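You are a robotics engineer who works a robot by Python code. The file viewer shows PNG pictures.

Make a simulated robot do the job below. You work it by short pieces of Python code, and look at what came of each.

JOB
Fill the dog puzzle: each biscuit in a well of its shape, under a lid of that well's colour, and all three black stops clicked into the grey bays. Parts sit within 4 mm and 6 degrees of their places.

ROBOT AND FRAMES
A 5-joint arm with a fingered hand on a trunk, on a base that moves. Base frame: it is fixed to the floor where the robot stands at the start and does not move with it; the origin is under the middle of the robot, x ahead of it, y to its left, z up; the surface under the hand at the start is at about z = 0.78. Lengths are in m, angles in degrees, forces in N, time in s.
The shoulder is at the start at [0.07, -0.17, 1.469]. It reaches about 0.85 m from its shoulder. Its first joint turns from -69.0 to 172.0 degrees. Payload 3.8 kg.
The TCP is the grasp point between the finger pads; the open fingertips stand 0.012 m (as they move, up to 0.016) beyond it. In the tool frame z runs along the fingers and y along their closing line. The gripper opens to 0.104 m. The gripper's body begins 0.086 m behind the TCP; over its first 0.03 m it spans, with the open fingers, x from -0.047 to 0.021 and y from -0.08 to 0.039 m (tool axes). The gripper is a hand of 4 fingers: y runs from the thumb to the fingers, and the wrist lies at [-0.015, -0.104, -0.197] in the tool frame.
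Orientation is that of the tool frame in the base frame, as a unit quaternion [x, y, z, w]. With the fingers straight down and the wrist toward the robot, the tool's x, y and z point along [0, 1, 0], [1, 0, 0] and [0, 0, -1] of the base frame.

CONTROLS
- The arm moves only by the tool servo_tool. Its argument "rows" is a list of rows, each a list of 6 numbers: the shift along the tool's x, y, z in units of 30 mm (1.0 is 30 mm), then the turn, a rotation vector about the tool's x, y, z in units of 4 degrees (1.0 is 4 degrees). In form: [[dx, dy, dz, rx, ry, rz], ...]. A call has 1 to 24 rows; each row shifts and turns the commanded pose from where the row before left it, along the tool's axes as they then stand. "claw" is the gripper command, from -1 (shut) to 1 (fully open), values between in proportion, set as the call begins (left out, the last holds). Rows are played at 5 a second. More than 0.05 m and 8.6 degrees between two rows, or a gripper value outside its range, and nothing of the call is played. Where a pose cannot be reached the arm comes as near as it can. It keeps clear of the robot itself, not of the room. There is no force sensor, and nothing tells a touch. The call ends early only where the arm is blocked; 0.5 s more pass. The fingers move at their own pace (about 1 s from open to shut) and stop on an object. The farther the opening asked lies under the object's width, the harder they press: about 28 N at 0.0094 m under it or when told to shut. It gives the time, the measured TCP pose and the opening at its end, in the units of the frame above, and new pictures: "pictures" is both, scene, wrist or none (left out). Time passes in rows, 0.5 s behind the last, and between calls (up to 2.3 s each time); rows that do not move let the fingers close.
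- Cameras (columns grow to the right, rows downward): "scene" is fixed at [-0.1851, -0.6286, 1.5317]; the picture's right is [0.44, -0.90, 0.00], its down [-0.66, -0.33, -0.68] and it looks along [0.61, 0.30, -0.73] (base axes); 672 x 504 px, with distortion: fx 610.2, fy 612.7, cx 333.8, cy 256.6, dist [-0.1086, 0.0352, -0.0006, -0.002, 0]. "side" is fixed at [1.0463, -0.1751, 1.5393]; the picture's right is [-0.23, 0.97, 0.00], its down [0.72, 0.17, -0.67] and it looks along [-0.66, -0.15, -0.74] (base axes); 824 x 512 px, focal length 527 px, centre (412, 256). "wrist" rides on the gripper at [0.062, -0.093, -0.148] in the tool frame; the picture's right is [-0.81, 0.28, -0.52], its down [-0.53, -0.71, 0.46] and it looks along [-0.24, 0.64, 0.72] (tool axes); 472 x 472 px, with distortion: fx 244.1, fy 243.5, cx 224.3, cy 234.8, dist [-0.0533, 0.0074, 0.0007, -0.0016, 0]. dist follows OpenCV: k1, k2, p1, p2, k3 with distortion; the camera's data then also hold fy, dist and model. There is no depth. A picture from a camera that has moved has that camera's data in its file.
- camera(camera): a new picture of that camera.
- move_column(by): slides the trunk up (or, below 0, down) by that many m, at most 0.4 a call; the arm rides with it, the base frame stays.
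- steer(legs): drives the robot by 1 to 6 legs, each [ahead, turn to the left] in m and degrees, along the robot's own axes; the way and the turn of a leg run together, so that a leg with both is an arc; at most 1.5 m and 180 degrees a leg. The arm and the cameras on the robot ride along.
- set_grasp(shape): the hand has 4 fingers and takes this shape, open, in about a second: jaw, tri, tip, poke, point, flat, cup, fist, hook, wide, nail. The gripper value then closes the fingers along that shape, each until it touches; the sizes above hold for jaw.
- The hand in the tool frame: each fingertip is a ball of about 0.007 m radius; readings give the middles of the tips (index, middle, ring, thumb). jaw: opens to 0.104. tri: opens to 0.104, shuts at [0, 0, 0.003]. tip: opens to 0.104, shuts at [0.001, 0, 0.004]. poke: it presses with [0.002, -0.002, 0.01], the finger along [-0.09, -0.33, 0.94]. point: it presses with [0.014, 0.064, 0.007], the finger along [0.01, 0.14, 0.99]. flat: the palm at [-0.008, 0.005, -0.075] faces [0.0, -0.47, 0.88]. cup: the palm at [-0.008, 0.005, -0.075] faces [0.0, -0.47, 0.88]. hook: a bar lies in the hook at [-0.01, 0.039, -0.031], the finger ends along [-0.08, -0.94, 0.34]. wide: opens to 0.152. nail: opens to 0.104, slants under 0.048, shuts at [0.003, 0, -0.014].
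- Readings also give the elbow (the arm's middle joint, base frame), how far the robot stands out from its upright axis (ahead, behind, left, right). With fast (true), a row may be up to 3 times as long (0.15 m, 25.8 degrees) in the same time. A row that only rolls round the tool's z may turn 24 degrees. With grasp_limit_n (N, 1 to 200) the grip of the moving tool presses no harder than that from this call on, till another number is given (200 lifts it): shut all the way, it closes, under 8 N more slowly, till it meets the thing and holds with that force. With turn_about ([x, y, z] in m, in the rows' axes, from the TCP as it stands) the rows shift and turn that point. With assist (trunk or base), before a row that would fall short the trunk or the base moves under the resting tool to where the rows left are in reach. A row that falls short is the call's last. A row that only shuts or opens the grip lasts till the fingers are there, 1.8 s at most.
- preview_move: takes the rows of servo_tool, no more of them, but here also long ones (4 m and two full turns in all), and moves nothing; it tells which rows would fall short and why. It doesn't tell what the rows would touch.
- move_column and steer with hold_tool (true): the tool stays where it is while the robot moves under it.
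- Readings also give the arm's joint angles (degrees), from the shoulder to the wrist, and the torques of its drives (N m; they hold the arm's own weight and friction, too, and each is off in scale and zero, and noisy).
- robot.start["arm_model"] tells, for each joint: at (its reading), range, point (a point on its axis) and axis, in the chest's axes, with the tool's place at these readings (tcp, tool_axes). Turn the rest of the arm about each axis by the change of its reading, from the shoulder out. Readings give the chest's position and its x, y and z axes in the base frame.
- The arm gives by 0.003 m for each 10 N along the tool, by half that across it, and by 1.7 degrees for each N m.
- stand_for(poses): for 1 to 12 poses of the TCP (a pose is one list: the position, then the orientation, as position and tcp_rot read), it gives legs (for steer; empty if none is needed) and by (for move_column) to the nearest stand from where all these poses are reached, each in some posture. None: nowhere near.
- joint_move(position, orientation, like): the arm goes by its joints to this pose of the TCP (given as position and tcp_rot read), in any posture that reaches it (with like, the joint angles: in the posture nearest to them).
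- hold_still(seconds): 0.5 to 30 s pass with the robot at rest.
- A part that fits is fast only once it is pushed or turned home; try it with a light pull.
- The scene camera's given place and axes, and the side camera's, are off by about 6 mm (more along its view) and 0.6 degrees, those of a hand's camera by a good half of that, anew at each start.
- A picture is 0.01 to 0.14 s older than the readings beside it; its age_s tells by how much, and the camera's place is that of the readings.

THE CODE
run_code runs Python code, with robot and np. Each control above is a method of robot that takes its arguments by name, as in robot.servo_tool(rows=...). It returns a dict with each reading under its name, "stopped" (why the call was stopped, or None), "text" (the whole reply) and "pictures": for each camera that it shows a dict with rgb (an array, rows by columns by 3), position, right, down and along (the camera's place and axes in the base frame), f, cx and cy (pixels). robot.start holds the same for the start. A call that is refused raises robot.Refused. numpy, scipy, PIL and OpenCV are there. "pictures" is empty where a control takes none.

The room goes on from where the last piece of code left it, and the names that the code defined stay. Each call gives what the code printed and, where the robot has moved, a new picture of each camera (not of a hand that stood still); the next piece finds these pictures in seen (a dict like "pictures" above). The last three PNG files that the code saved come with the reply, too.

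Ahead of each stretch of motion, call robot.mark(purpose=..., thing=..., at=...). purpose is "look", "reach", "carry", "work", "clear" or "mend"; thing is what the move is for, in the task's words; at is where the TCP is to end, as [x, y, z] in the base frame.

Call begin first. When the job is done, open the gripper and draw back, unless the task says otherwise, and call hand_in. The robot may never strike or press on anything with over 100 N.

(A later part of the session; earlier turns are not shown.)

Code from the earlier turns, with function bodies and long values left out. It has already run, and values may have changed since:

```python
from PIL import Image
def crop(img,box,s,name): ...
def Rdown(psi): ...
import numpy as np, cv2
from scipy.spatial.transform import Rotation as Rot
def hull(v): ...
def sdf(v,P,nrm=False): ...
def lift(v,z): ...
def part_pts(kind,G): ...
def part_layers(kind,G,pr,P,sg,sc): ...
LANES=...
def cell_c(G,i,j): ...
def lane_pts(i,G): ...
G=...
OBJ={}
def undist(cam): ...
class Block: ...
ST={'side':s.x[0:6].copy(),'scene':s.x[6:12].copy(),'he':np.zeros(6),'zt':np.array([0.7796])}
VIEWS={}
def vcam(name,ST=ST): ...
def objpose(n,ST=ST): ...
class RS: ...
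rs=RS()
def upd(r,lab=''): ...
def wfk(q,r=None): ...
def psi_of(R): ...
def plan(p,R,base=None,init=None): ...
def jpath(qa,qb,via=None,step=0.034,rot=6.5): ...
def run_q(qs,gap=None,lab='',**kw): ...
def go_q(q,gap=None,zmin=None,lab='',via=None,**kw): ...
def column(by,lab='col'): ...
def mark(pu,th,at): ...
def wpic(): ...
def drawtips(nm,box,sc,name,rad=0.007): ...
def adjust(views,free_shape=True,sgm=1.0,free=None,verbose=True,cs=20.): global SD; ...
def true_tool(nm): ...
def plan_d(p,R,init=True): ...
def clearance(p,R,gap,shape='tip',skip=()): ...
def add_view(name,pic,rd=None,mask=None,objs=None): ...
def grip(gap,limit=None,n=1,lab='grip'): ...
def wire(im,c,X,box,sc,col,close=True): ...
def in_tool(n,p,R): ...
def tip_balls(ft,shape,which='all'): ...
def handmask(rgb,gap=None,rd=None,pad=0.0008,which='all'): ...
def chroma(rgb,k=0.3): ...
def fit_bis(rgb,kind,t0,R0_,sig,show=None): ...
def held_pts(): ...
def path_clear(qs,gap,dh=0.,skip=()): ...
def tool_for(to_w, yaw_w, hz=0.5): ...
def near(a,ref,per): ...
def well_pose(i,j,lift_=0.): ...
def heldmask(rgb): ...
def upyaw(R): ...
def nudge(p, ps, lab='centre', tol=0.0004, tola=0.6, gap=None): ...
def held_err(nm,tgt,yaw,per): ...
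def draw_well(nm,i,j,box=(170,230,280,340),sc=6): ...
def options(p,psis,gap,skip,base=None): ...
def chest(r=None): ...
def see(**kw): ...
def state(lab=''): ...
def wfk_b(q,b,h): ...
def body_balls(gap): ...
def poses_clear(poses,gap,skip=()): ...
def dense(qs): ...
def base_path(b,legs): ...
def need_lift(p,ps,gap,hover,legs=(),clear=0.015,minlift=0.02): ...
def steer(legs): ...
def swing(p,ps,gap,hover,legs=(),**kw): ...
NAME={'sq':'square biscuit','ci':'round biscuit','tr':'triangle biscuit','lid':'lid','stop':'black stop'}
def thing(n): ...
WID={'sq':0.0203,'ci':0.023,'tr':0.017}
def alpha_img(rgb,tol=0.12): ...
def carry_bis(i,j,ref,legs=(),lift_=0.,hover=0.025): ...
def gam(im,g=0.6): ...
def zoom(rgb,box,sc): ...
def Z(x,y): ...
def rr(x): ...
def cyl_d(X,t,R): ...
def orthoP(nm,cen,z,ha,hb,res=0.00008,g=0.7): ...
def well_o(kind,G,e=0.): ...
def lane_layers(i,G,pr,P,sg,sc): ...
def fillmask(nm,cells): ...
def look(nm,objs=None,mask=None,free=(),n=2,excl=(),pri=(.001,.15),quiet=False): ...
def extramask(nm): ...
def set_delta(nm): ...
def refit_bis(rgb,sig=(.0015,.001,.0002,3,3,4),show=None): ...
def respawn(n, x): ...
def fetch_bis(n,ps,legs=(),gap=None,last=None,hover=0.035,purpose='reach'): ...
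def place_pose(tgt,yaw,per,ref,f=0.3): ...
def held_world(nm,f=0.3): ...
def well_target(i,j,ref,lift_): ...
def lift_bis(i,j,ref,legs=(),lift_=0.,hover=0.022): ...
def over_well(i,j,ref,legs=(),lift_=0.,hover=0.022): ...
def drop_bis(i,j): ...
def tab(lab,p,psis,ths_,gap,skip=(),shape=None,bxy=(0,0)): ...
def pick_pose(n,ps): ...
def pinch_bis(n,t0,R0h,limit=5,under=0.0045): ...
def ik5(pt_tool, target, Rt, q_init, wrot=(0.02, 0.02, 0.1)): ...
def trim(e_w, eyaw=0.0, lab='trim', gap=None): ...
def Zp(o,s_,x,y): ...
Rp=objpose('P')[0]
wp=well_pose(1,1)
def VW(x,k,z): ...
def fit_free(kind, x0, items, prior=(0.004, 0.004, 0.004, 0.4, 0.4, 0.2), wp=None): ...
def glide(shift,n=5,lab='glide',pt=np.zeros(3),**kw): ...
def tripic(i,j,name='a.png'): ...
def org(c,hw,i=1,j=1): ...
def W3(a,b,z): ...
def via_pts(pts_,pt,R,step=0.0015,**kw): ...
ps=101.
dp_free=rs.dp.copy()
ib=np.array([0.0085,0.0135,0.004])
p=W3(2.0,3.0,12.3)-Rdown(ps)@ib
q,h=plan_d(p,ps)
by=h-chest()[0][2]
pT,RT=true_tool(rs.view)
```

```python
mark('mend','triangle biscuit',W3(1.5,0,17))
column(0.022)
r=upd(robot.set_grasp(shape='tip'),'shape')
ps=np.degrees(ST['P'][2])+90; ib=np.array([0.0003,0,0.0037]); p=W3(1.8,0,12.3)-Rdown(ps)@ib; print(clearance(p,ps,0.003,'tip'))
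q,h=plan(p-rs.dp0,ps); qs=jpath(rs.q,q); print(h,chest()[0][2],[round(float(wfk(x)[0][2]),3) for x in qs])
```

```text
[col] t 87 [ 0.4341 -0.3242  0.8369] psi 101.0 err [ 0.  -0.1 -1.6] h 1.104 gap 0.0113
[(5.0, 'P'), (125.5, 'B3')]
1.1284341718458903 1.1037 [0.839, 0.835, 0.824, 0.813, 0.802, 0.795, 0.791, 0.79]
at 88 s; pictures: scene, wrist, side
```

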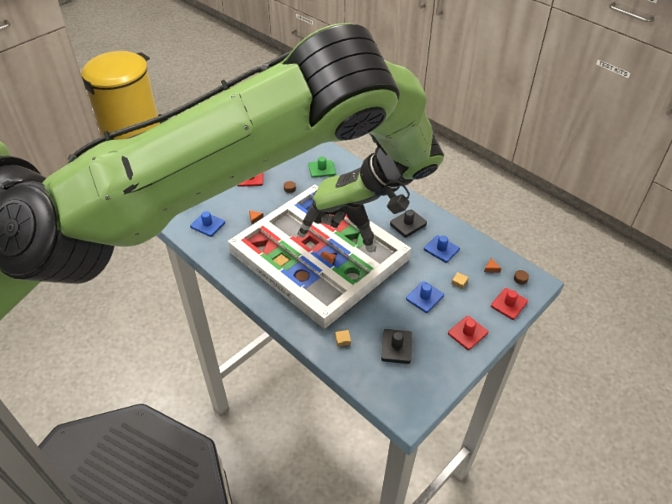

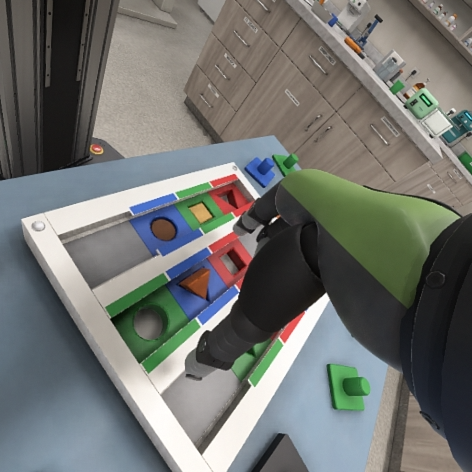

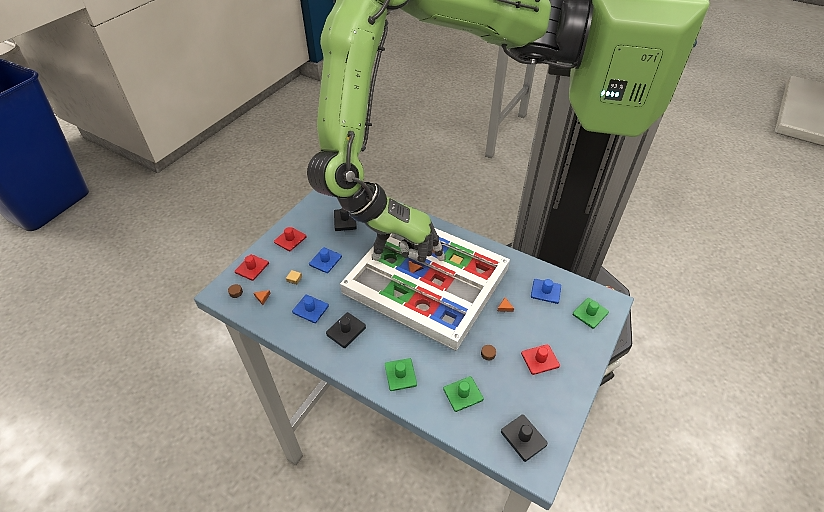

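```python
mark('mend','triangle biscuit',p)
column(need_lift(p,ps,0.003,0.02)); swing(p,ps,0.003,0.02)
see(); by=nudge(p,ps,tol=0.0007); dp_free=rs.dp.copy(); column(by)
def where():
    pT,RT=true_tool(rs.view); f_=rs.r['fingertips']; print('mid',np.round(Rp.T@(pT+RT@ib-wp)*1000,1),'index',f_[0],'thumb',f_[3])
tripic(1,1,'b.png'); where()
rs.dp=dp_free.copy(); via_pts([W3(-2.8,0,13.9)],ib,wfk(rs.q)[1],step=0.0017)
tripic(1,1); where()
```

```text
[col] t 89 [ 0.433  -0.3241  0.8834] psi 100.9 err [-1.   0.   0.9] h 1.148 gap 0.0924
[swing] t 91 [ 0.4261 -0.3168  0.8339] psi 72.2 err [-0.   0.4  0.2] h 1.148 gap 0.0514
  w39 K2:5 G3:8 R1:6 B1:7 P0:7 P1:9 P2:6 | true [ 0.4263 -0.3172  0.8338] psi 72.06 -cmd [ 0.1 -0.1  0.1] [ 0.21 -0.1  -0.07]
correction mm [-0.25 -0.22] deg 0.07
[col] t 94 [ 0.4262 -0.3177  0.8153] psi 72.2 err [ 0.1 -0.5 -0.4] h 1.130 gap 0.0011
  w40 K2:7 G3:9 R1:6 B1:8 P0:8 P1:10 P2:6 | true [ 0.4271 -0.3172  0.8153] psi 72.14 -cmd [ 1.  -0.  -0.5] [ 0.27 -0.02  0.01]
mid [ 2.7  0.6 12.2] index [0.0014, 0.0088, 0.0034] thumb [0.0003, -0.0087, 0.0029]
4 lean [-1.17  1.22 -0.02]
[path] t 95 [ 0.4218 -0.3158  0.8174] psi 72.0 err [0.3 0.3 0.6] h 1.130 gap 0.001
  w41 K2:7 G3:10 R1:6 B1:9 P0:8 P1:10 P2:6 | true [ 0.4223 -0.3164  0.8176] psi 72.15 -cmd [ 0.8 -0.3  0.7] [ 0.19 -0.22  0.01]
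mid [-2.1 -0.  14.5] index [0.0014, 0.0088, 0.0034] thumb [0.0003, -0.0087, 0.0029]
at 95 s; pictures: scene, wrist, side, b.png, a.png
```

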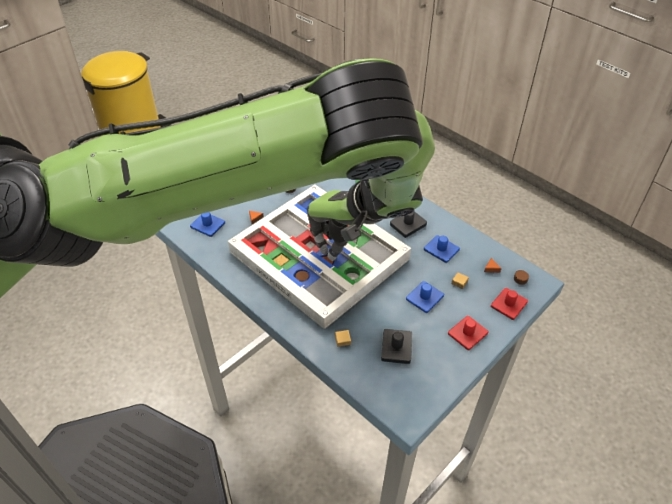

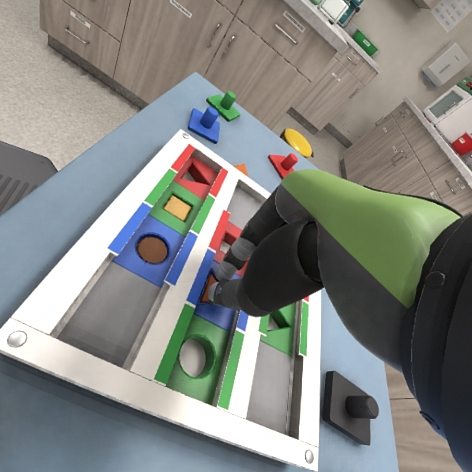

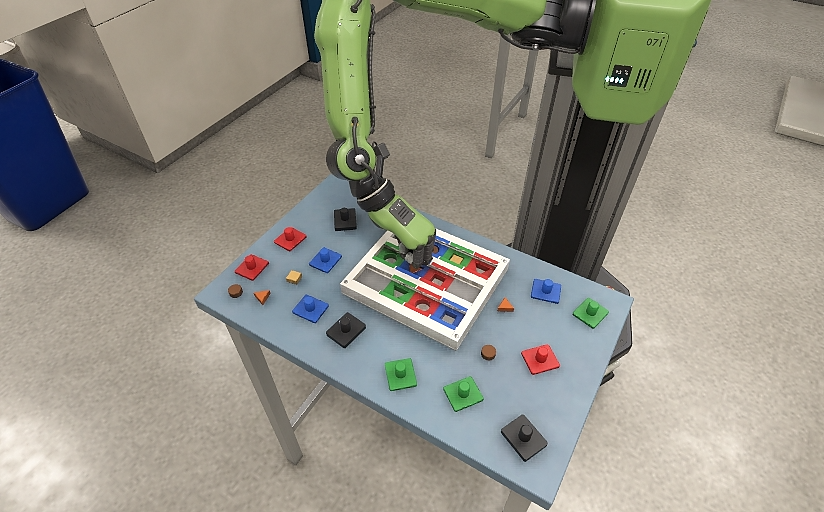

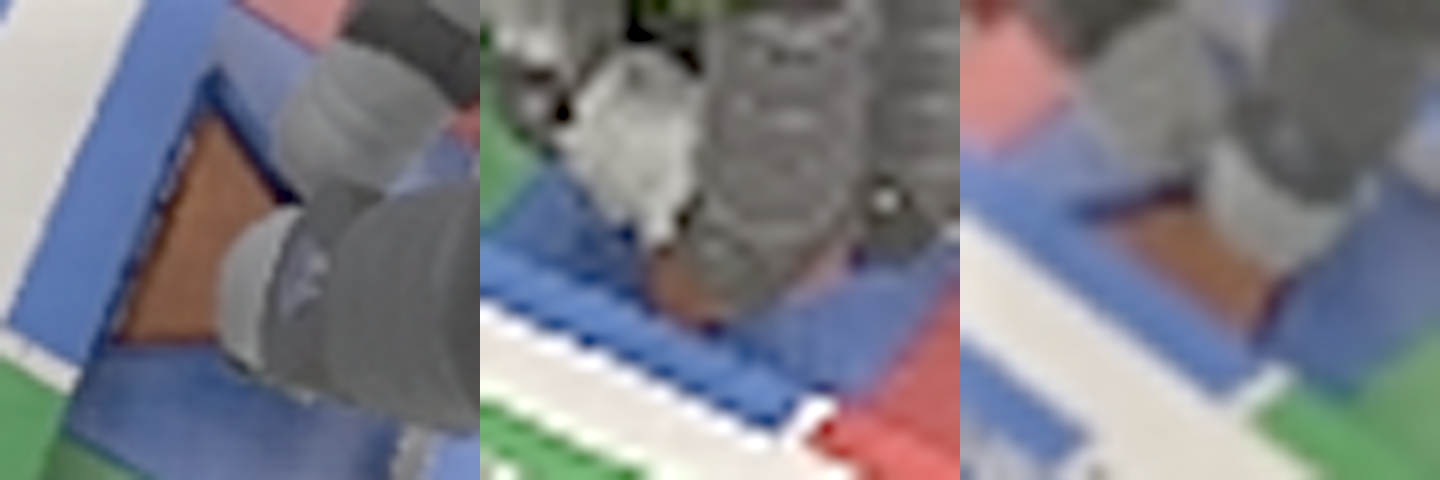

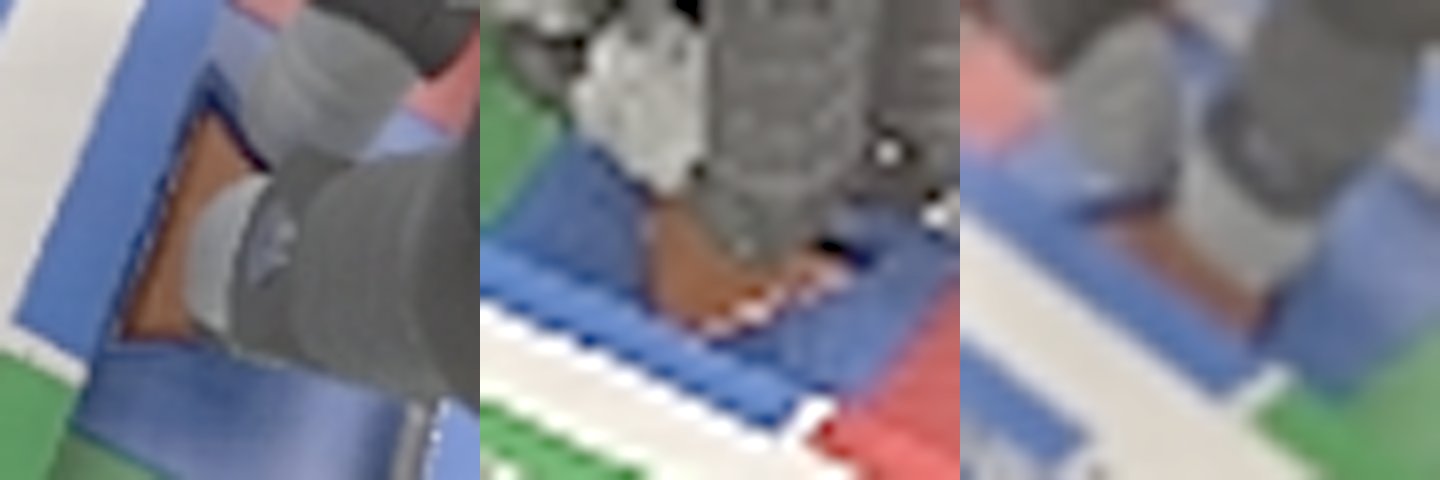

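```python
def finger_balls(gap,shape='tip'):
    y=gap/2+0.0075; B=[]; sl=np.radians(28+(0.034-gap)*250); st=np.radians(18+(0.034-gap)*330)
    for x in ([0.] if shape=='tip' else [0.0086,-0.0086]):
        for s_ in np.linspace(0,1,6): B.append((x,y+0.025*np.sin(sl)*s_,0.0048-0.025*np.cos(sl)*s_,0.007+0.001*s_))
        for s_ in np.linspace(0,1,5): B.append((x+0.003*s_,y+0.025*np.sin(sl)+0.005*s_,0.0048-0.025*np.cos(sl)-0.024*s_,0.0085+0.001*s_))
    for s_ in np.linspace(0,1,10): B.append((0,-y-0.044*np.sin(st)*s_,0.004-0.044*np.cos(st)*s_,0.007+0.002*min(1,s_*3)+0.0015*s_))
    return np.array(B)
def pick_pose(n,ps):
    k=OBJ[n]['kind']; zt=ST['zt'][0]; c=np.r_[ST[n][:2],zt+0.0108]
    if k=='sq': ps=near(np.degrees(ST[n][2]),ps,90)
    if k=='tr': ps=near(np.degrees(ST[n][2]),ps,120)
    return c,ps
def well_target(i,j,ref,lift_):
    k=rs.held['kind']; assert LANES[i]['wells'][j]==k; yP=np.degrees(ST['P'][2]); per={'sq':90,'tr':120,'ci':0}[k]; tgt=well_pose(i,j)
    p,ps=place_pose(tgt,yP,per,ref); p[2]=tgt[2]+0.0122+lift_
    g=WID[k]+0.005
    while clearance(p,ps,g,rs.r['shape'])[0][0]<(0.4 if p[2]<tgt[2]+0.013 else 1.0): p[2]+=0.0002
    return p,ps,tgt,yP,per or 360
def fetch_bis(n,ps,legs=(),gap=None,last=None,hover=0.035,purpose='reach'):
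    k=OBJ[n]['kind']; gap=gap or WID[k]+0.011; p,ps=pick_pose(n,ps); c=clearance(p,ps,gap,rs.r['shape'],skip=[n]); print(n,'clearance',c); assert c[0][0]>2
    dh=need_lift(p,ps,gap,hover,legs); mark('clear',last or thing(n),wfk(rs.q)[0]+[0,0,dh]); column(dh)
    mark(purpose,thing(n),p); swing(p,ps,gap,hover,legs)
    see(); p,ps=pick_pose(n,ps); assert abs(rs.r['finger_gap']-gap)<0.005; column(nudge(p,ps,tol=0.0009 if k=='ci' else 0.0014,tola=1.5))
    see(); pT,RT=true_tool(rs.view); t0,R0h=in_tool(n,pT,RT); e=RT.T@(p-pT); print('part in tool',np.round(t0*1000,1),'yaw err',round(psi_of(RT)-ps,1))
    return t0,R0h,(abs(e[0])<(0.0012 if k=='ci' else 0.002) and abs(e[1])<0.003 and e[2]<0.0011)
t0,R0h,ok=fetch_bis('S2',-54,last='triangle biscuit')
if ok: pinch_bis('S2',t0,R0h,limit=8,under=0.0035)
crop(robot.camera(camera='side')['pictures']['side']['rgb'],(360,215,510,315),5,'b.png')
```

```text
S2 clearance [(16.1, 'P'), (24.6, 'K3')]
[col] t 97 [ 0.4212 -0.3159  0.9981] psi 72.0 err [-0.3  0.2 -0.7] h 1.312 gap 0.001
[swing] t 102 [ 0.2956 -0.406   0.8266] psi -53.6 err [ 0.4 -0.5 -0.2] h 1.312 gap 0.0286
  w42 R2:9 R3:8 B3:6 C2:6 S1:6 S2:6 T2:9 P2:8 | true [ 0.2946 -0.4058  0.8292] psi -53.55 -cmd [-0.7 -0.2  2.4] [-0.14  0.24  0.15]
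correction mm [ 0.59 -0.06] deg -0.15
[col] t 103 [ 0.2944 -0.4051  0.7921] psi -53.5 err [-0.8  0.5  1.3] h 1.276 gap 0.0296
  w43 R2:8 R3:8 B3:8 C2:8 S1:9 S2:7 T2:8 | true [ 0.2943 -0.4057  0.7936] psi -53.35 -cmd [-0.9 -0.1  2.9] [ 0.2  -0.06  0.35]
part in tool [ 0.5  0.6 11.7] yaw err 0.3
[grip] t 104 [ 0.2964 -0.4057  0.7924] psi -53.4 err [ 1.1 -0.2  1.6] h 1.276 gap 0.0201
[0.0001, 0.0186, 0.0047] [-0.0093, -0.0039, -0.0481] [-0.0001, -0.0156, 0.0024]
held sq t mm [ 0.21  1.31 11.69] change [-0.3   0.73  0.02] [ 0.34 -0.31 -0.14] sd [0.21 0.23 0.1 ] [0.38 0.38 0.42] rms 4.9
at 104 s; pictures: scene, wrist, side, a.png, b.png
```

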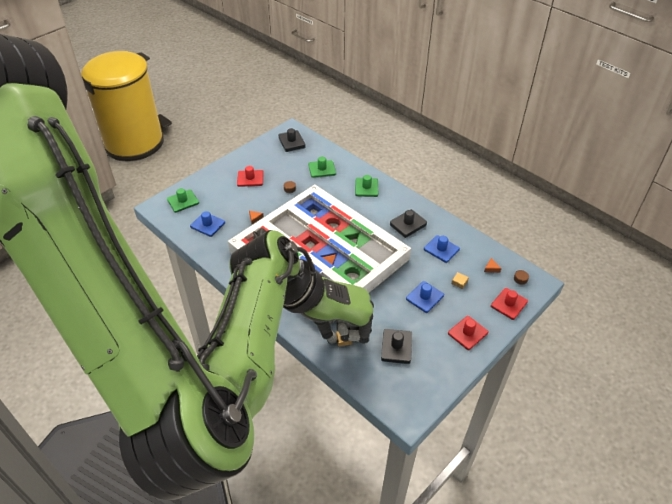

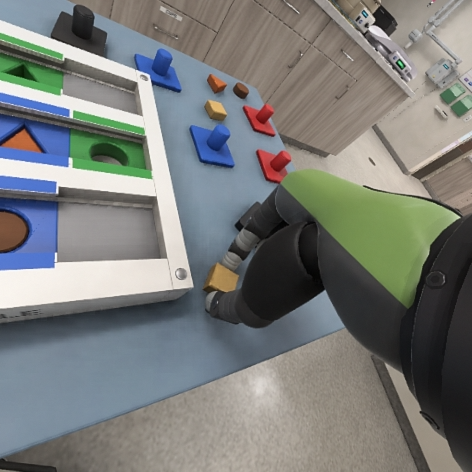

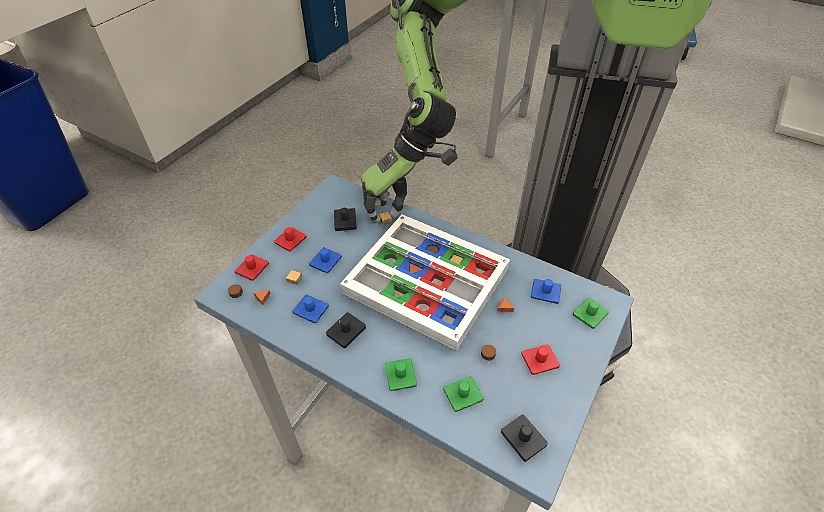

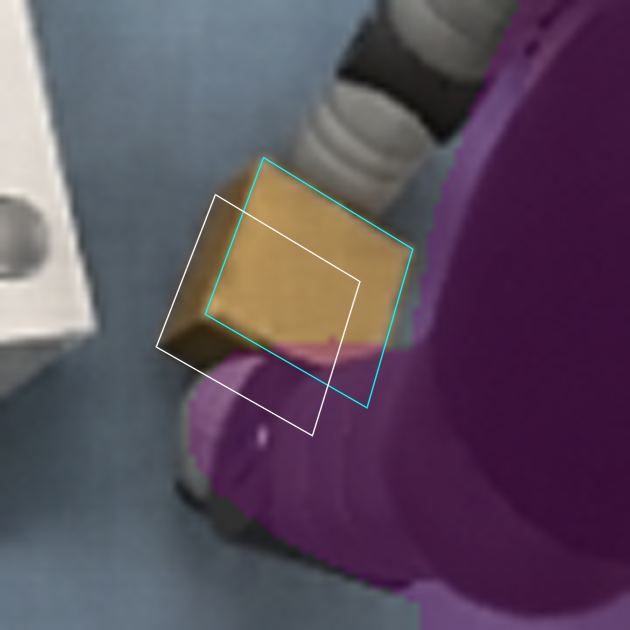

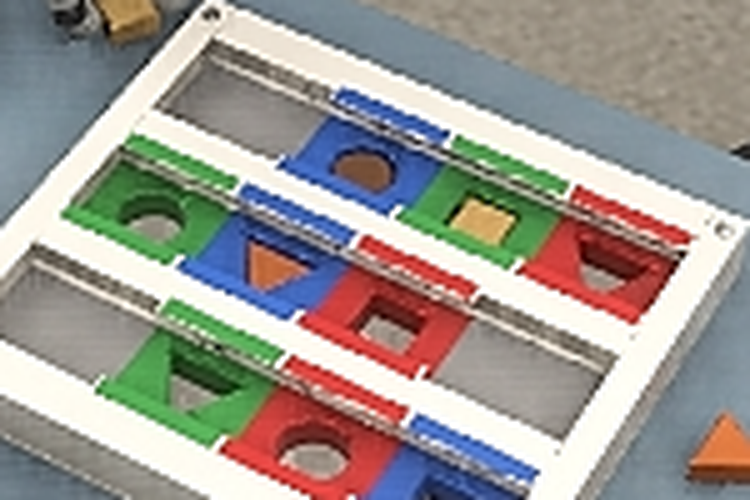

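```python
src4='''
def clipz(q,z0=0.025):
    if q[:,2].min()>=z0: return q
    o=[]
    for a,b in zip(q,np.roll(q,-1,0)):
        if a[2]>=z0: o.append(a)
        if (a[2]>=z0)!=(b[2]>=z0): o.append(a+(b-a)*(z0-a[2])/(b[2]-a[2]))
    return np.array(o) if len(o)>2 else np.array([[9,9,.1],[9.1,9,.1],[9,9.1,.1]])
def _init(s,cam,kind,R,t,G,lane=None,mask=None,pad=0.005):
    s.kind=kind; s.lane=lane; s.f=cam.fx; U=undist(cam); s.ok=False
    X=(lane_pts(lane,G) if kind=='puz' else part_pts(kind,G))@R.T+t
    if kind=='puz': X=clipz(X)
    elif X[:,2].min()<0.03: return
    v=hull(X[:,:2]/X[:,2:]*s.f); s.sc=s.f/max(X[:,2].mean(),0.17); pad=0 if kind=='puz' else max(pad*s.sc,3)
    m=(U[...,0]>v[:,0].min()-pad)&(U[...,0]<v[:,0].max()+pad)&(U[...,1]>v[:,1].min()-pad)&(U[...,1]<v[:,1].max()+pad)
    if mask is not None: m&=~mask
    iy,ix=np.nonzero(m)
    if len(iy)<30: return
    k=sdf(v,U[iy,ix])>-pad; iy,ix=iy[k],ix[k]
    if len(iy)<30: return
    s.frac=(sdf(v,U[iy,ix])>0).sum()/cv2.contourArea(v.astype(np.float32))
    if kind=='puz' and len(iy)>1500: s.frac=1.
    s.iy0,s.ix0=iy,ix
    if len(iy)>6000:
        k=np.random.default_rng(0).choice(len(iy),6000,replace=False); iy,ix=iy[k],ix[k]
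    s.iy,s.ix=iy,ix; s.P=U[iy,ix]; s.Y=cam.rgb[iy,ix].astype(float); s.ok=True; s.U=U
def _A(s,R,t,G,sg,P=None):
    def pr(X): q=clipz(X@R.T+t); return q[:,:2]/q[:,2:]*s.f
    P=s.P if P is None else P
    return lane_layers(s.lane,G,pr,P,sg,s.sc) if s.kind=='puz' else part_layers(s.kind,G,pr,P,sg,s.sc)
Block.__init__=_init; Block.A=_A
'''
exec(src4); open('vis4.py','w').write(src4)
for nm in ('w42','w43'):
    for sgm in (2,1.4,1,1): info=adjust([nm],False,sgm,free=['v_'+nm],verbose=False)
    print(info[-3:],true_tool(nm)[0],VIEWS[nm]['rd']['position'])
OBJ['S2']['gone']=False; pT,RT=true_tool('w43'); t0,R0h=in_tool('S2',pT,RT); OBJ['S2']['gone']=True; print(t0)
t,R=fit_bis(rs.rgb_g,'sq',t0,R0h,(.002,.002,.0001,.5,.5,10)); rs.held.update(t=t,R=R)
legs=[[0,14]]
if lift_bis(1,0,72,legs): e,ey=over_well(1,0,72,legs)
```

```text
[('w42', 'P', 0, 6.4), ('w42', 'P', 1, 8.7), ('w42', 'P', 2, 7.6)] [ 0.2949 -0.4057  0.8283] [0.2956, -0.406, 0.8266]
[('w43', 'P', 0, 6.8), ('w43', 'P', 1, 8.8), ('w43', 'P', 2, 8.0)] [ 0.2946 -0.4054  0.7934] [0.2944, -0.4051, 0.7921]
[0.0002 0.0007 0.0114]
held sq t mm [ 0.33  1.13 11.43] change [0.21 0.47 0.02] [ 0.35 -0.39 -0.13] sd [0.21 0.23 0.1 ] [0.38 0.38 0.42] rms 5.0
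tips over floor mm 1.2
[col] t 105 [ 0.2951 -0.4055  0.8456] psi -53.5 err [-0.1  0.  -0.2] h 1.331 gap 0.0184
held sq t mm [ 0.73  0.41 11.53] change [ 0.07 -0.63  0.11] [ 0.61  2.29 -1.8 ] sd [0.22 0.25 0.19] [0.82 1.01 0.42] rms 6.1
[steer] t 107 [ 0.3838 -0.322   0.8443] psi -39.5 err [0.9 2.2 0.5] h 1.329 gap 0.0173
base [-0.0012 -0.0021 13.9751] [-0.0012, -0.0021, 14.0]
[swing] t 112 [ 0.4438 -0.2679  0.9235] psi 70.7 err [0.8 2.3 1.2] h 1.329 gap 0.0167
[col] t 113 [ 0.445  -0.2673  0.8342] psi 70.7 err [2.  2.9 0.9] h 1.240 gap 0.0177
  w44 G2:6 G3:8 R1:8 B1:7 P0:7 P1:9 P2:7 | true [ 0.4455 -0.2673  0.8345] psi 70.63 -cmd [2.5 2.9 1.2] [ 0.13 -0.05  0.18]
held - target (across, along, up) mm [ 1.43  3.92 23.6 ] yaw 0.20 tilt 2.2
correction mm [-2.56 -3.28] deg -0.19
[centre] t 114 [ 0.4421 -0.2711  0.8293] psi 70.5 err [ 1.7  2.4 -0.6] h 1.240 gap 0.0188
[col] t 115 [ 0.4427 -0.2705  0.8109] psi 70.5 err [2.3 3.  1. ] h 1.220 gap 0.0186
  w45 G3:8 B1:7 P0:6 P1:9 P2:7 | true [ 0.4427 -0.2711  0.8113] psi 70.58 -cmd [2.3 2.3 1.4] [ 0.32 -0.02  0.32]
held - target (across, along, up) mm [-0.05 -0.56  0.48] yaw 0.14 tilt 2.3
at 115 s; pictures: scene, wrist, side, a.png
```

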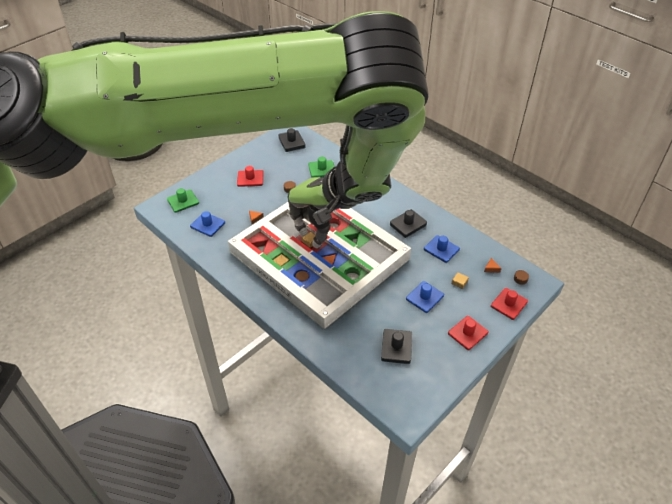

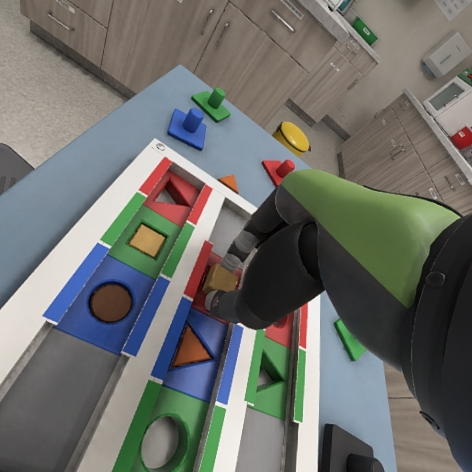

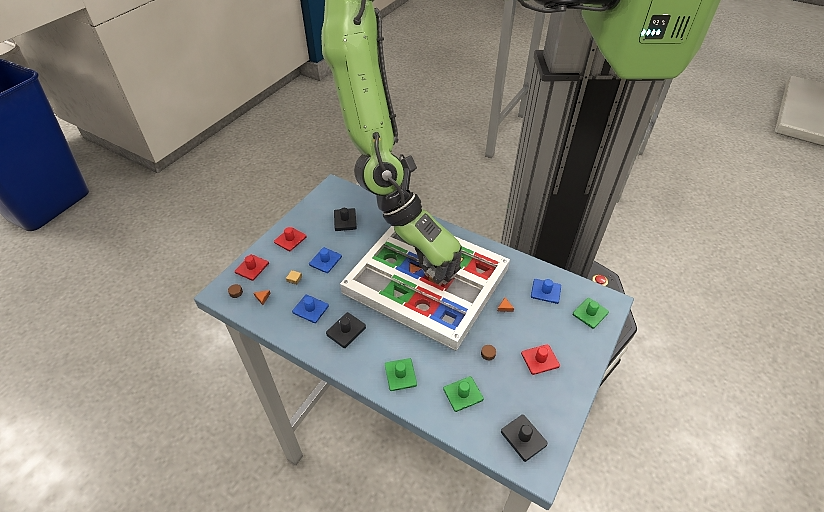

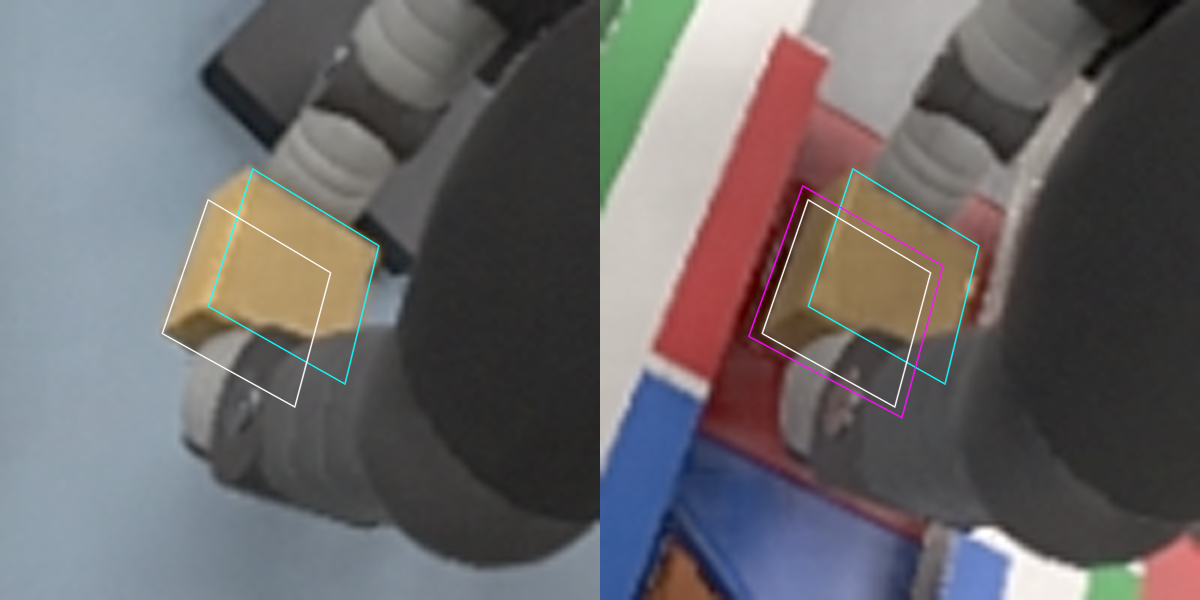

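```python
def seated(nm,i,j):
    c=vcam(nm); k=LANES[i]['wells'][j]; Ro,to=objpose('P'); f=c.rgb.astype(float)+4; ch=f/f.sum(-1,keepdims=True)
    isb=(ch[...,0]-ch[...,2]>0.13)&(ch[...,1]-ch[...,2]>0.045)&(ch[...,0]>ch[...,1]+0.03)
    def pm(e,zs):
        m=np.zeros(isb.shape,np.uint8); X=np.vstack([lift(well_o(k,G,e)+cell_c(G,i,j),G['top']-G['dF']+z) for z in zs])@Ro.T+to
        cv2.fillConvexPoly(m,np.round(hull(c.proj(X))).astype(np.int32),1); return m>0
    inn=pm(0.0008,[0]); out=pm(0.003,[0,0.012])&~inn; a,b=int((isb&inn).sum()),int((isb&out).sum()); print('biscuit pixels in well',a,'outside',b); return a>100 and b<12
def drop_bis(i,j):
    k=rs.held['kind']; mark('clear',NAME[k],wfk(rs.q)[0]); grip(WID[k]+0.0045,200); rs.held=None; rs.filled.append((i,j))
    add_view('tmp',wpic(),rs.r); ST['v_tmp']=ST['v_'+rs.view].copy(); VIEWS['tmp']['cam'].p=VIEWS[rs.view]['cam'].p; VIEWS['tmp']['cam'].R=VIEWS[rs.view]['cam'].R
    Image.fromarray(gam(draw_well('tmp',i,j,box=(165,235,275,335),sc=5),0.75)).save('b.png'); rs.dp0=rs.dp.copy(); rs.dp0[2]=0.0008
    return seated('tmp',i,j)
print(seated('w11',0,1),seated('w16',0,0),seated('w34',1,1),seated('w41',1,1))
if drop_bis(1,0):
    t0,R0h,ok=fetch_bis('C2',-10,last='square biscuit',gap=0.032)
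    if ok: pinch_bis('C2',t0,R0h,limit=8,under=0.003)
```

```text
biscuit pixels in well 525 outside 0
biscuit pixels in well 508 outside 0
biscuit pixels in well 443 outside 30
biscuit pixels in well 118 outside 0
True True False True
[grip] t 116 [ 0.4425 -0.2707  0.8107] psi 70.5 err [2.1 2.8 0.8] h 1.220 gap 0.0254
[-0.0008, 0.02, 0.0039] [-0.0093, -0.004, -0.0496] [-0.0002, -0.0196, 0.0026]
biscuit pixels in well 602 outside 2
C2 clearance [(4.9, 'R2'), (27.0, 'T2')]
[col] t 117 [ 0.443  -0.2714  0.8448] psi 70.8 err [ 2.6  2.1 -0.1] h 1.255 gap 0.0257
[swing] t 120 [ 0.542  -0.6193  0.9155] psi -9.7 err [2.8 2.4 1.9] h 1.255 gap 0.0315
[col] t 122 [ 0.5428 -0.6187  0.8288] psi -9.7 err [3.6 3.  2.2] h 1.168 gap 0.0315
  w46 R2:8 B2:9 C2:5 S1:8 T2:9 | true [ 0.5415 -0.6188  0.8314] psi -9.77 -cmd [2.3 2.9 4.7] [-0.2  -0.61  0.23]
correction mm [-0.05 -0.56] deg -0.23
[col] t 123 [ 0.5428 -0.6192  0.7921] psi -9.7 err [3.7 2.6 3.5] h 1.130 gap 0.0319
  w47 R2:8 C2:5 S1:8 T2:9 | true [ 0.5421 -0.6192  0.7939] psi -9.76 -cmd [2.9 2.6 5.2] [ 0.12 -0.15  0.25]
part in tool [-0.3 -0.6 11.9] yaw err 0.2
at 123 s; pictures: scene, wrist, side, b.png
```

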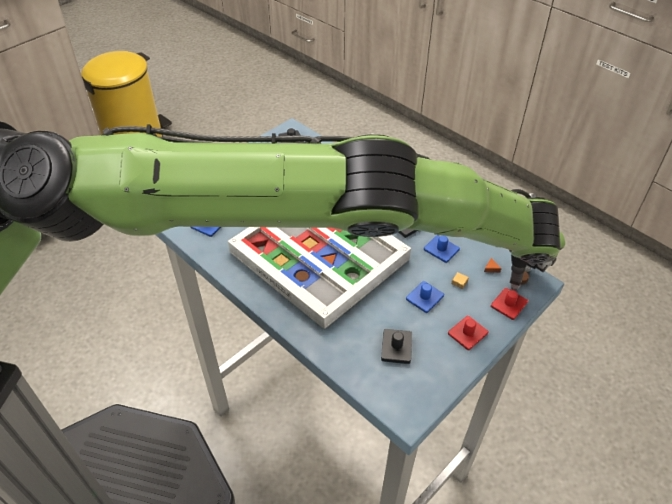

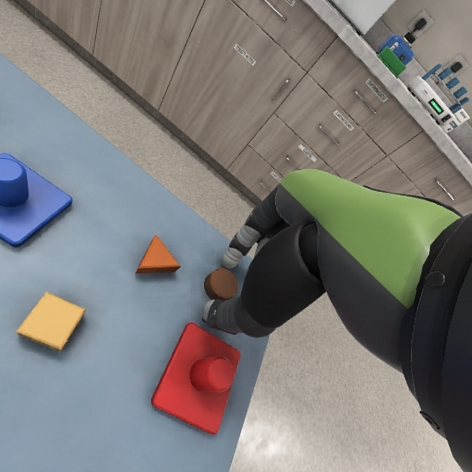

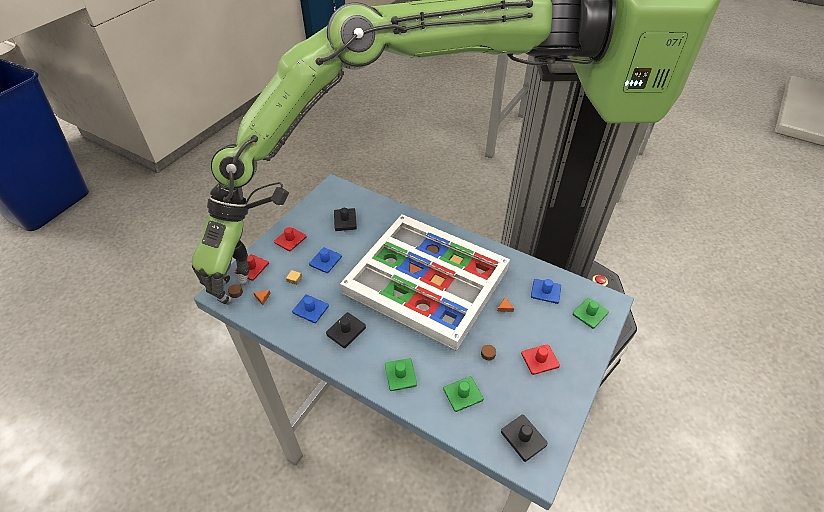

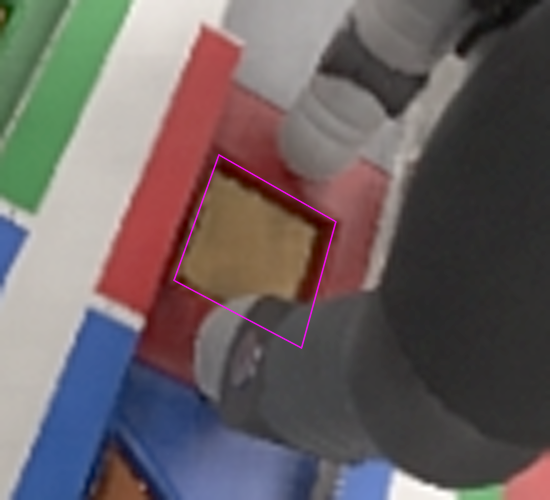

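```python
mark('reach','round biscuit',pick_pose('C2',-10)[0]); column(-0.0012)
see(); pT,RT=true_tool(rs.view); t0,R0h=in_tool('C2',pT,RT); print(t0)
pinch_bis('C2',t0,R0h,limit=8,under=0.003)
for ref in (35,40,45,50,55,72): p,ps,tgt,yP,per=well_target(1,2,ref,0); print(ref,round((p[2]-tgt[2])*1000,1),end='; ')
```

```text
[col] t 124 [ 0.5431 -0.619   0.792 ] psi -9.7 err [4.  2.8 4.4] h 1.129 gap 0.0334
  w48 R2:8 C2:5 S1:8 T2:9 | true [ 0.5423 -0.6191  0.7938] psi -9.76 -cmd [3.1 2.7 6.1] [ 0.11 -0.11  0.25]
[-0.0005 -0.0007  0.0118]
[grip] t 125 [ 0.5437 -0.6191  0.7905] psi -9.7 err [4.6 2.7 2.9] h 1.129 gap 0.0258
[0.0011, 0.0157, 0.0031] [-0.0093, -0.0031, -0.0536] [0.0005, -0.0191, 0.0012]
held ci t mm [-0.71 -0.04 11.81] change [-0.22  0.68  0.02] [ 0.06 -0.25  0.  ] sd [0.21 0.24 0.1 ] [0.44 0.43 0.01] rms 3.9
35 21.6; 40 20.6; 45 19.0; 50 20.0; 55 20.6; 72 21.4;
at 125 s; pictures: scene, wrist, side, a.png
```

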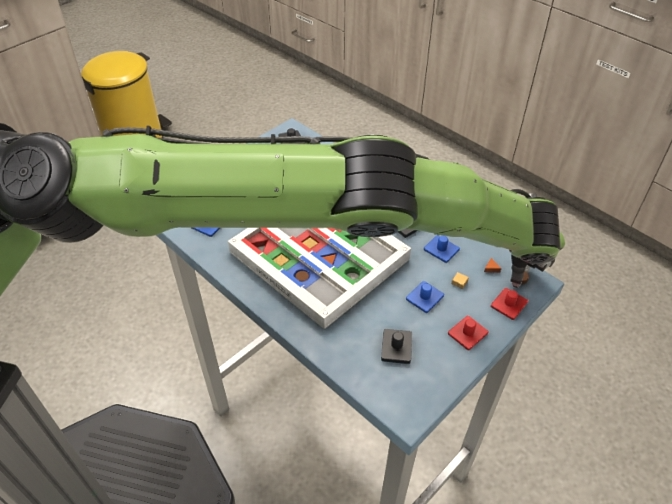

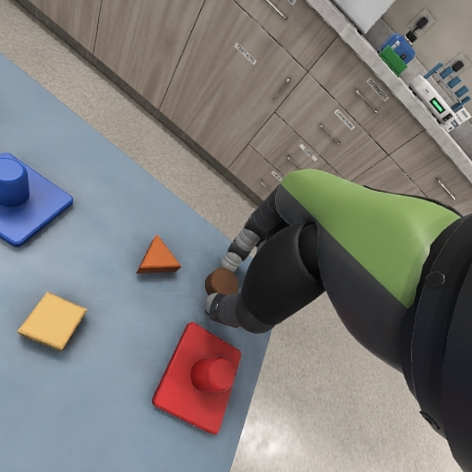

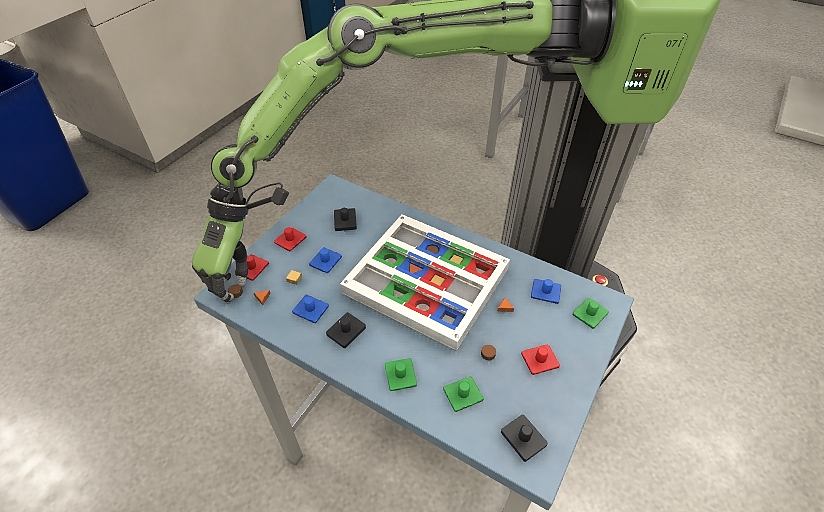

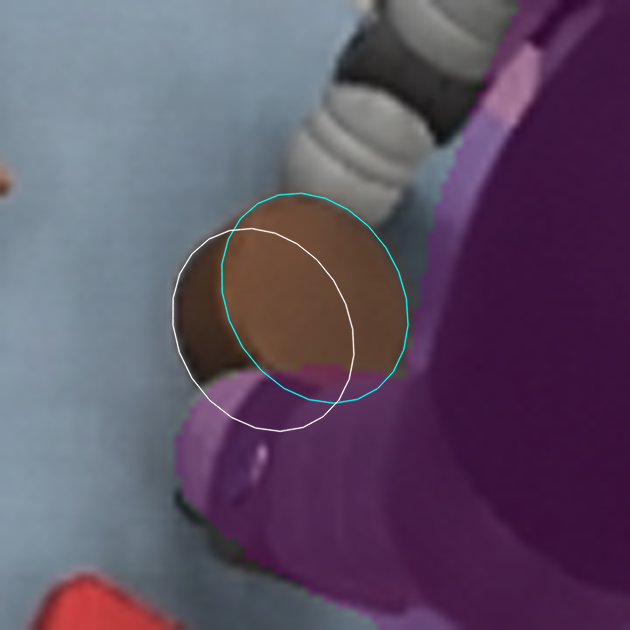

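```python
def pick_pose(n,ps):
    k=OBJ[n]['kind']; zt=ST['zt'][0]; c=np.r_[ST[n][:2],zt+0.0114]
    if k=='sq': ps=near(np.degrees(ST[n][2]),ps,90)
    if k=='tr': ps=near(np.degrees(ST[n][2]),ps,120)
    return c,ps
if lift_bis(1,2,45): e,ey=over_well(1,2,45)
```

```text
tips over floor mm 8.0
[col] t 127 [ 0.5415 -0.6192  0.968 ] psi -9.7 err [2.3 2.5 0.4] h 1.309 gap 0.0232
held ci t mm [-1.06  0.01 11.84] change [-0.24  0.16  0.04] [ 0.8  -0.78  0.  ] sd [0.23 0.26 0.2 ] [1.19 1.12 0.01] rms 3.7
[swing] t 130 [ 0.4112 -0.3653  0.8388] psi 45.1 err [ 2.6  2.1 -0.6] h 1.309 gap 0.0219
  w49 K1:10 G1:6 G3:9 R1:6 B1:8 B2:6 B3:7 S1:8 T2:9 P0:8 P1:8 P2:10 | true [ 0.4109 -0.365   0.84  ] psi 45.03 -cmd [2.3 2.4 0.6] [ 0.12 -0.18  0.03]
held - target (across, along, up) mm [ 0.01  0.08 28.82] yaw 76.08 tilt 1.4
correction mm [-0.01 -0.06] deg -0.03
[col] t 131 [ 0.4115 -0.366   0.8175] psi 45.1 err [2.9 1.4 0.1] h 1.287 gap 0.0222
  w50 K1:8 G3:9 R1:6 B1:9 B2:6 B3:7 S1:8 T2:8 P0:7 P1:8 P2:10 | true [ 0.4115 -0.3651  0.8179] psi 44.93 -cmd [2.9 2.2 0.6] [ 0.22  0.   -0.07]
held - target (across, along, up) mm [0.61 0.12 6.74] yaw 75.98 tilt 1.3
at 131 s; pictures: scene, wrist, side, a.png
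```

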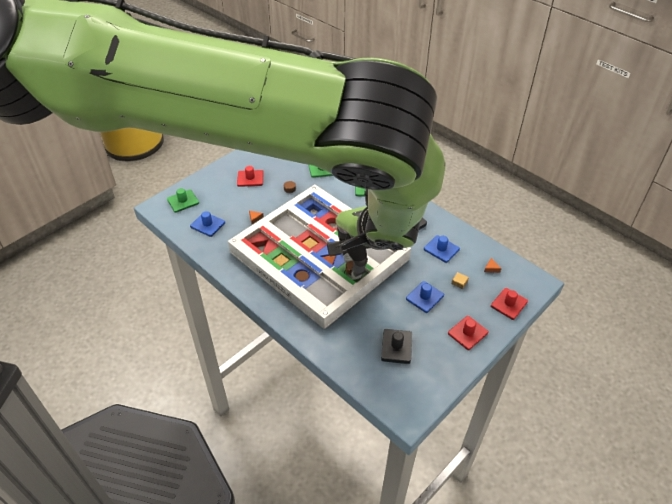

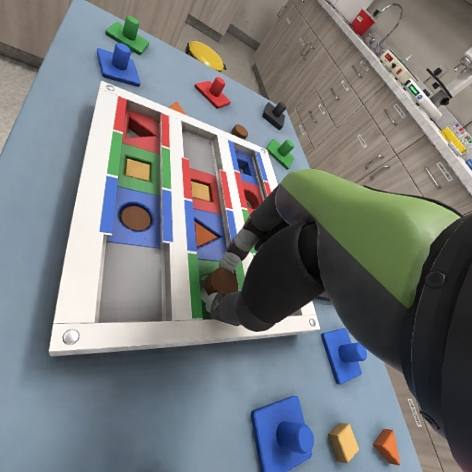

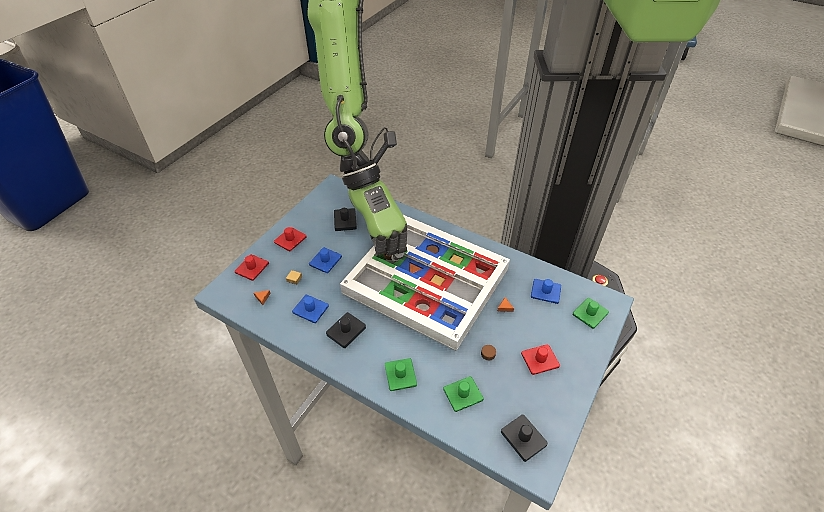

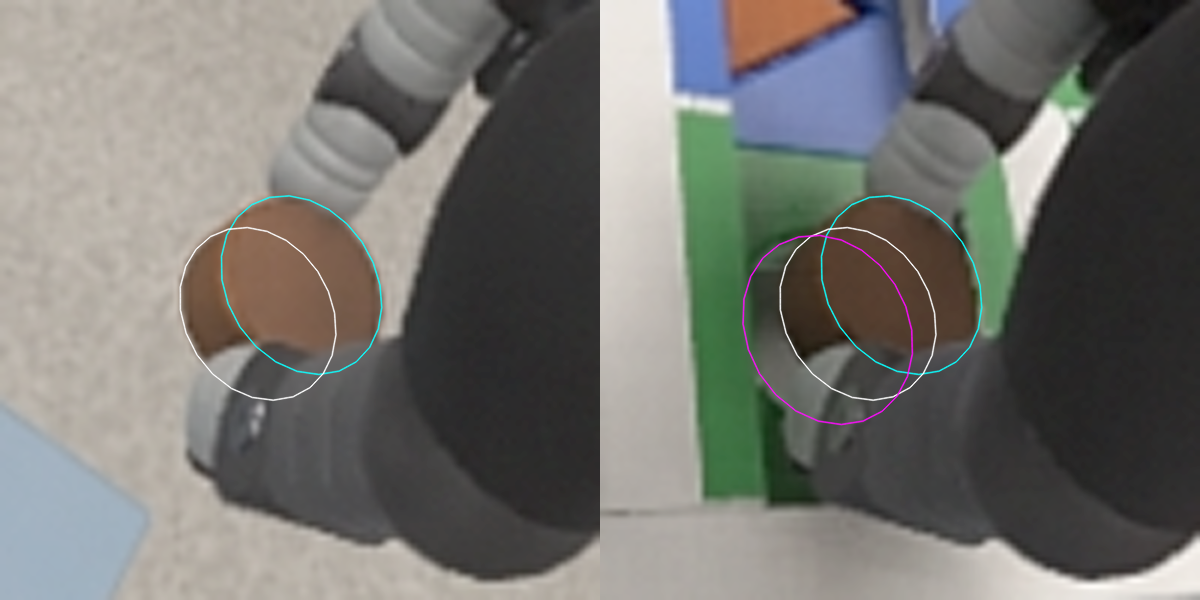

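```python
def finish_bis(i,j,e,ey,tol=0.0005):
    k=rs.held['kind']; tgt=well_pose(i,j); yP=np.degrees(ST['P'][2]); per={'sq':90,'tr':120,'ci':360}[k]
    if k=='ci': ey=0
    if np.linalg.norm(e[:2])>tol or abs(ey)>1.2:
        mark('carry',NAME[k],wfk(rs.q)[0]); trim(objpose('P')[0]@np.r_[e[:2],0],ey); see(); e,ey=held_err(rs.view,tgt,yP,per)
    if np.linalg.norm(e[:2])<0.0007: return drop_bis(i,j)
finish_bis(1,2,e,ey)
```

```text
trim [-0.62  0.08 -0.  ] 0 lean [ 0.02  0.22 -0.  ]
[trim] t 131 [ 0.4112 -0.3663  0.8174] psi 45.1 err [3.2 1.  0. ] h 1.287 gap 0.022
  w51 K1:9 G3:10 R1:7 B1:10 B2:6 B3:8 S1:8 T2:9 P0:8 P1:9 P2:10 | true [ 0.411  -0.3651  0.8183] psi 44.96 -cmd [3.  2.2 0.9] [ 0.06 -0.28 -0.05]
held - target (across, along, up) mm [ 0.16 -0.02  7.13] yaw 76.01 tilt 1.3
[grip] t 132 [ 0.4111 -0.3663  0.8173] psi 45.1 err [ 3.1  1.  -0.1] h 1.287 gap 0.0275
[0.0005, 0.0198, 0.0039] [-0.0071, -0.0033, -0.0525] [-0.0001, -0.0206, 0.0031]
biscuit pixels in well 409 outside 0
at 132 s; pictures: scene, wrist, side, b.png
```

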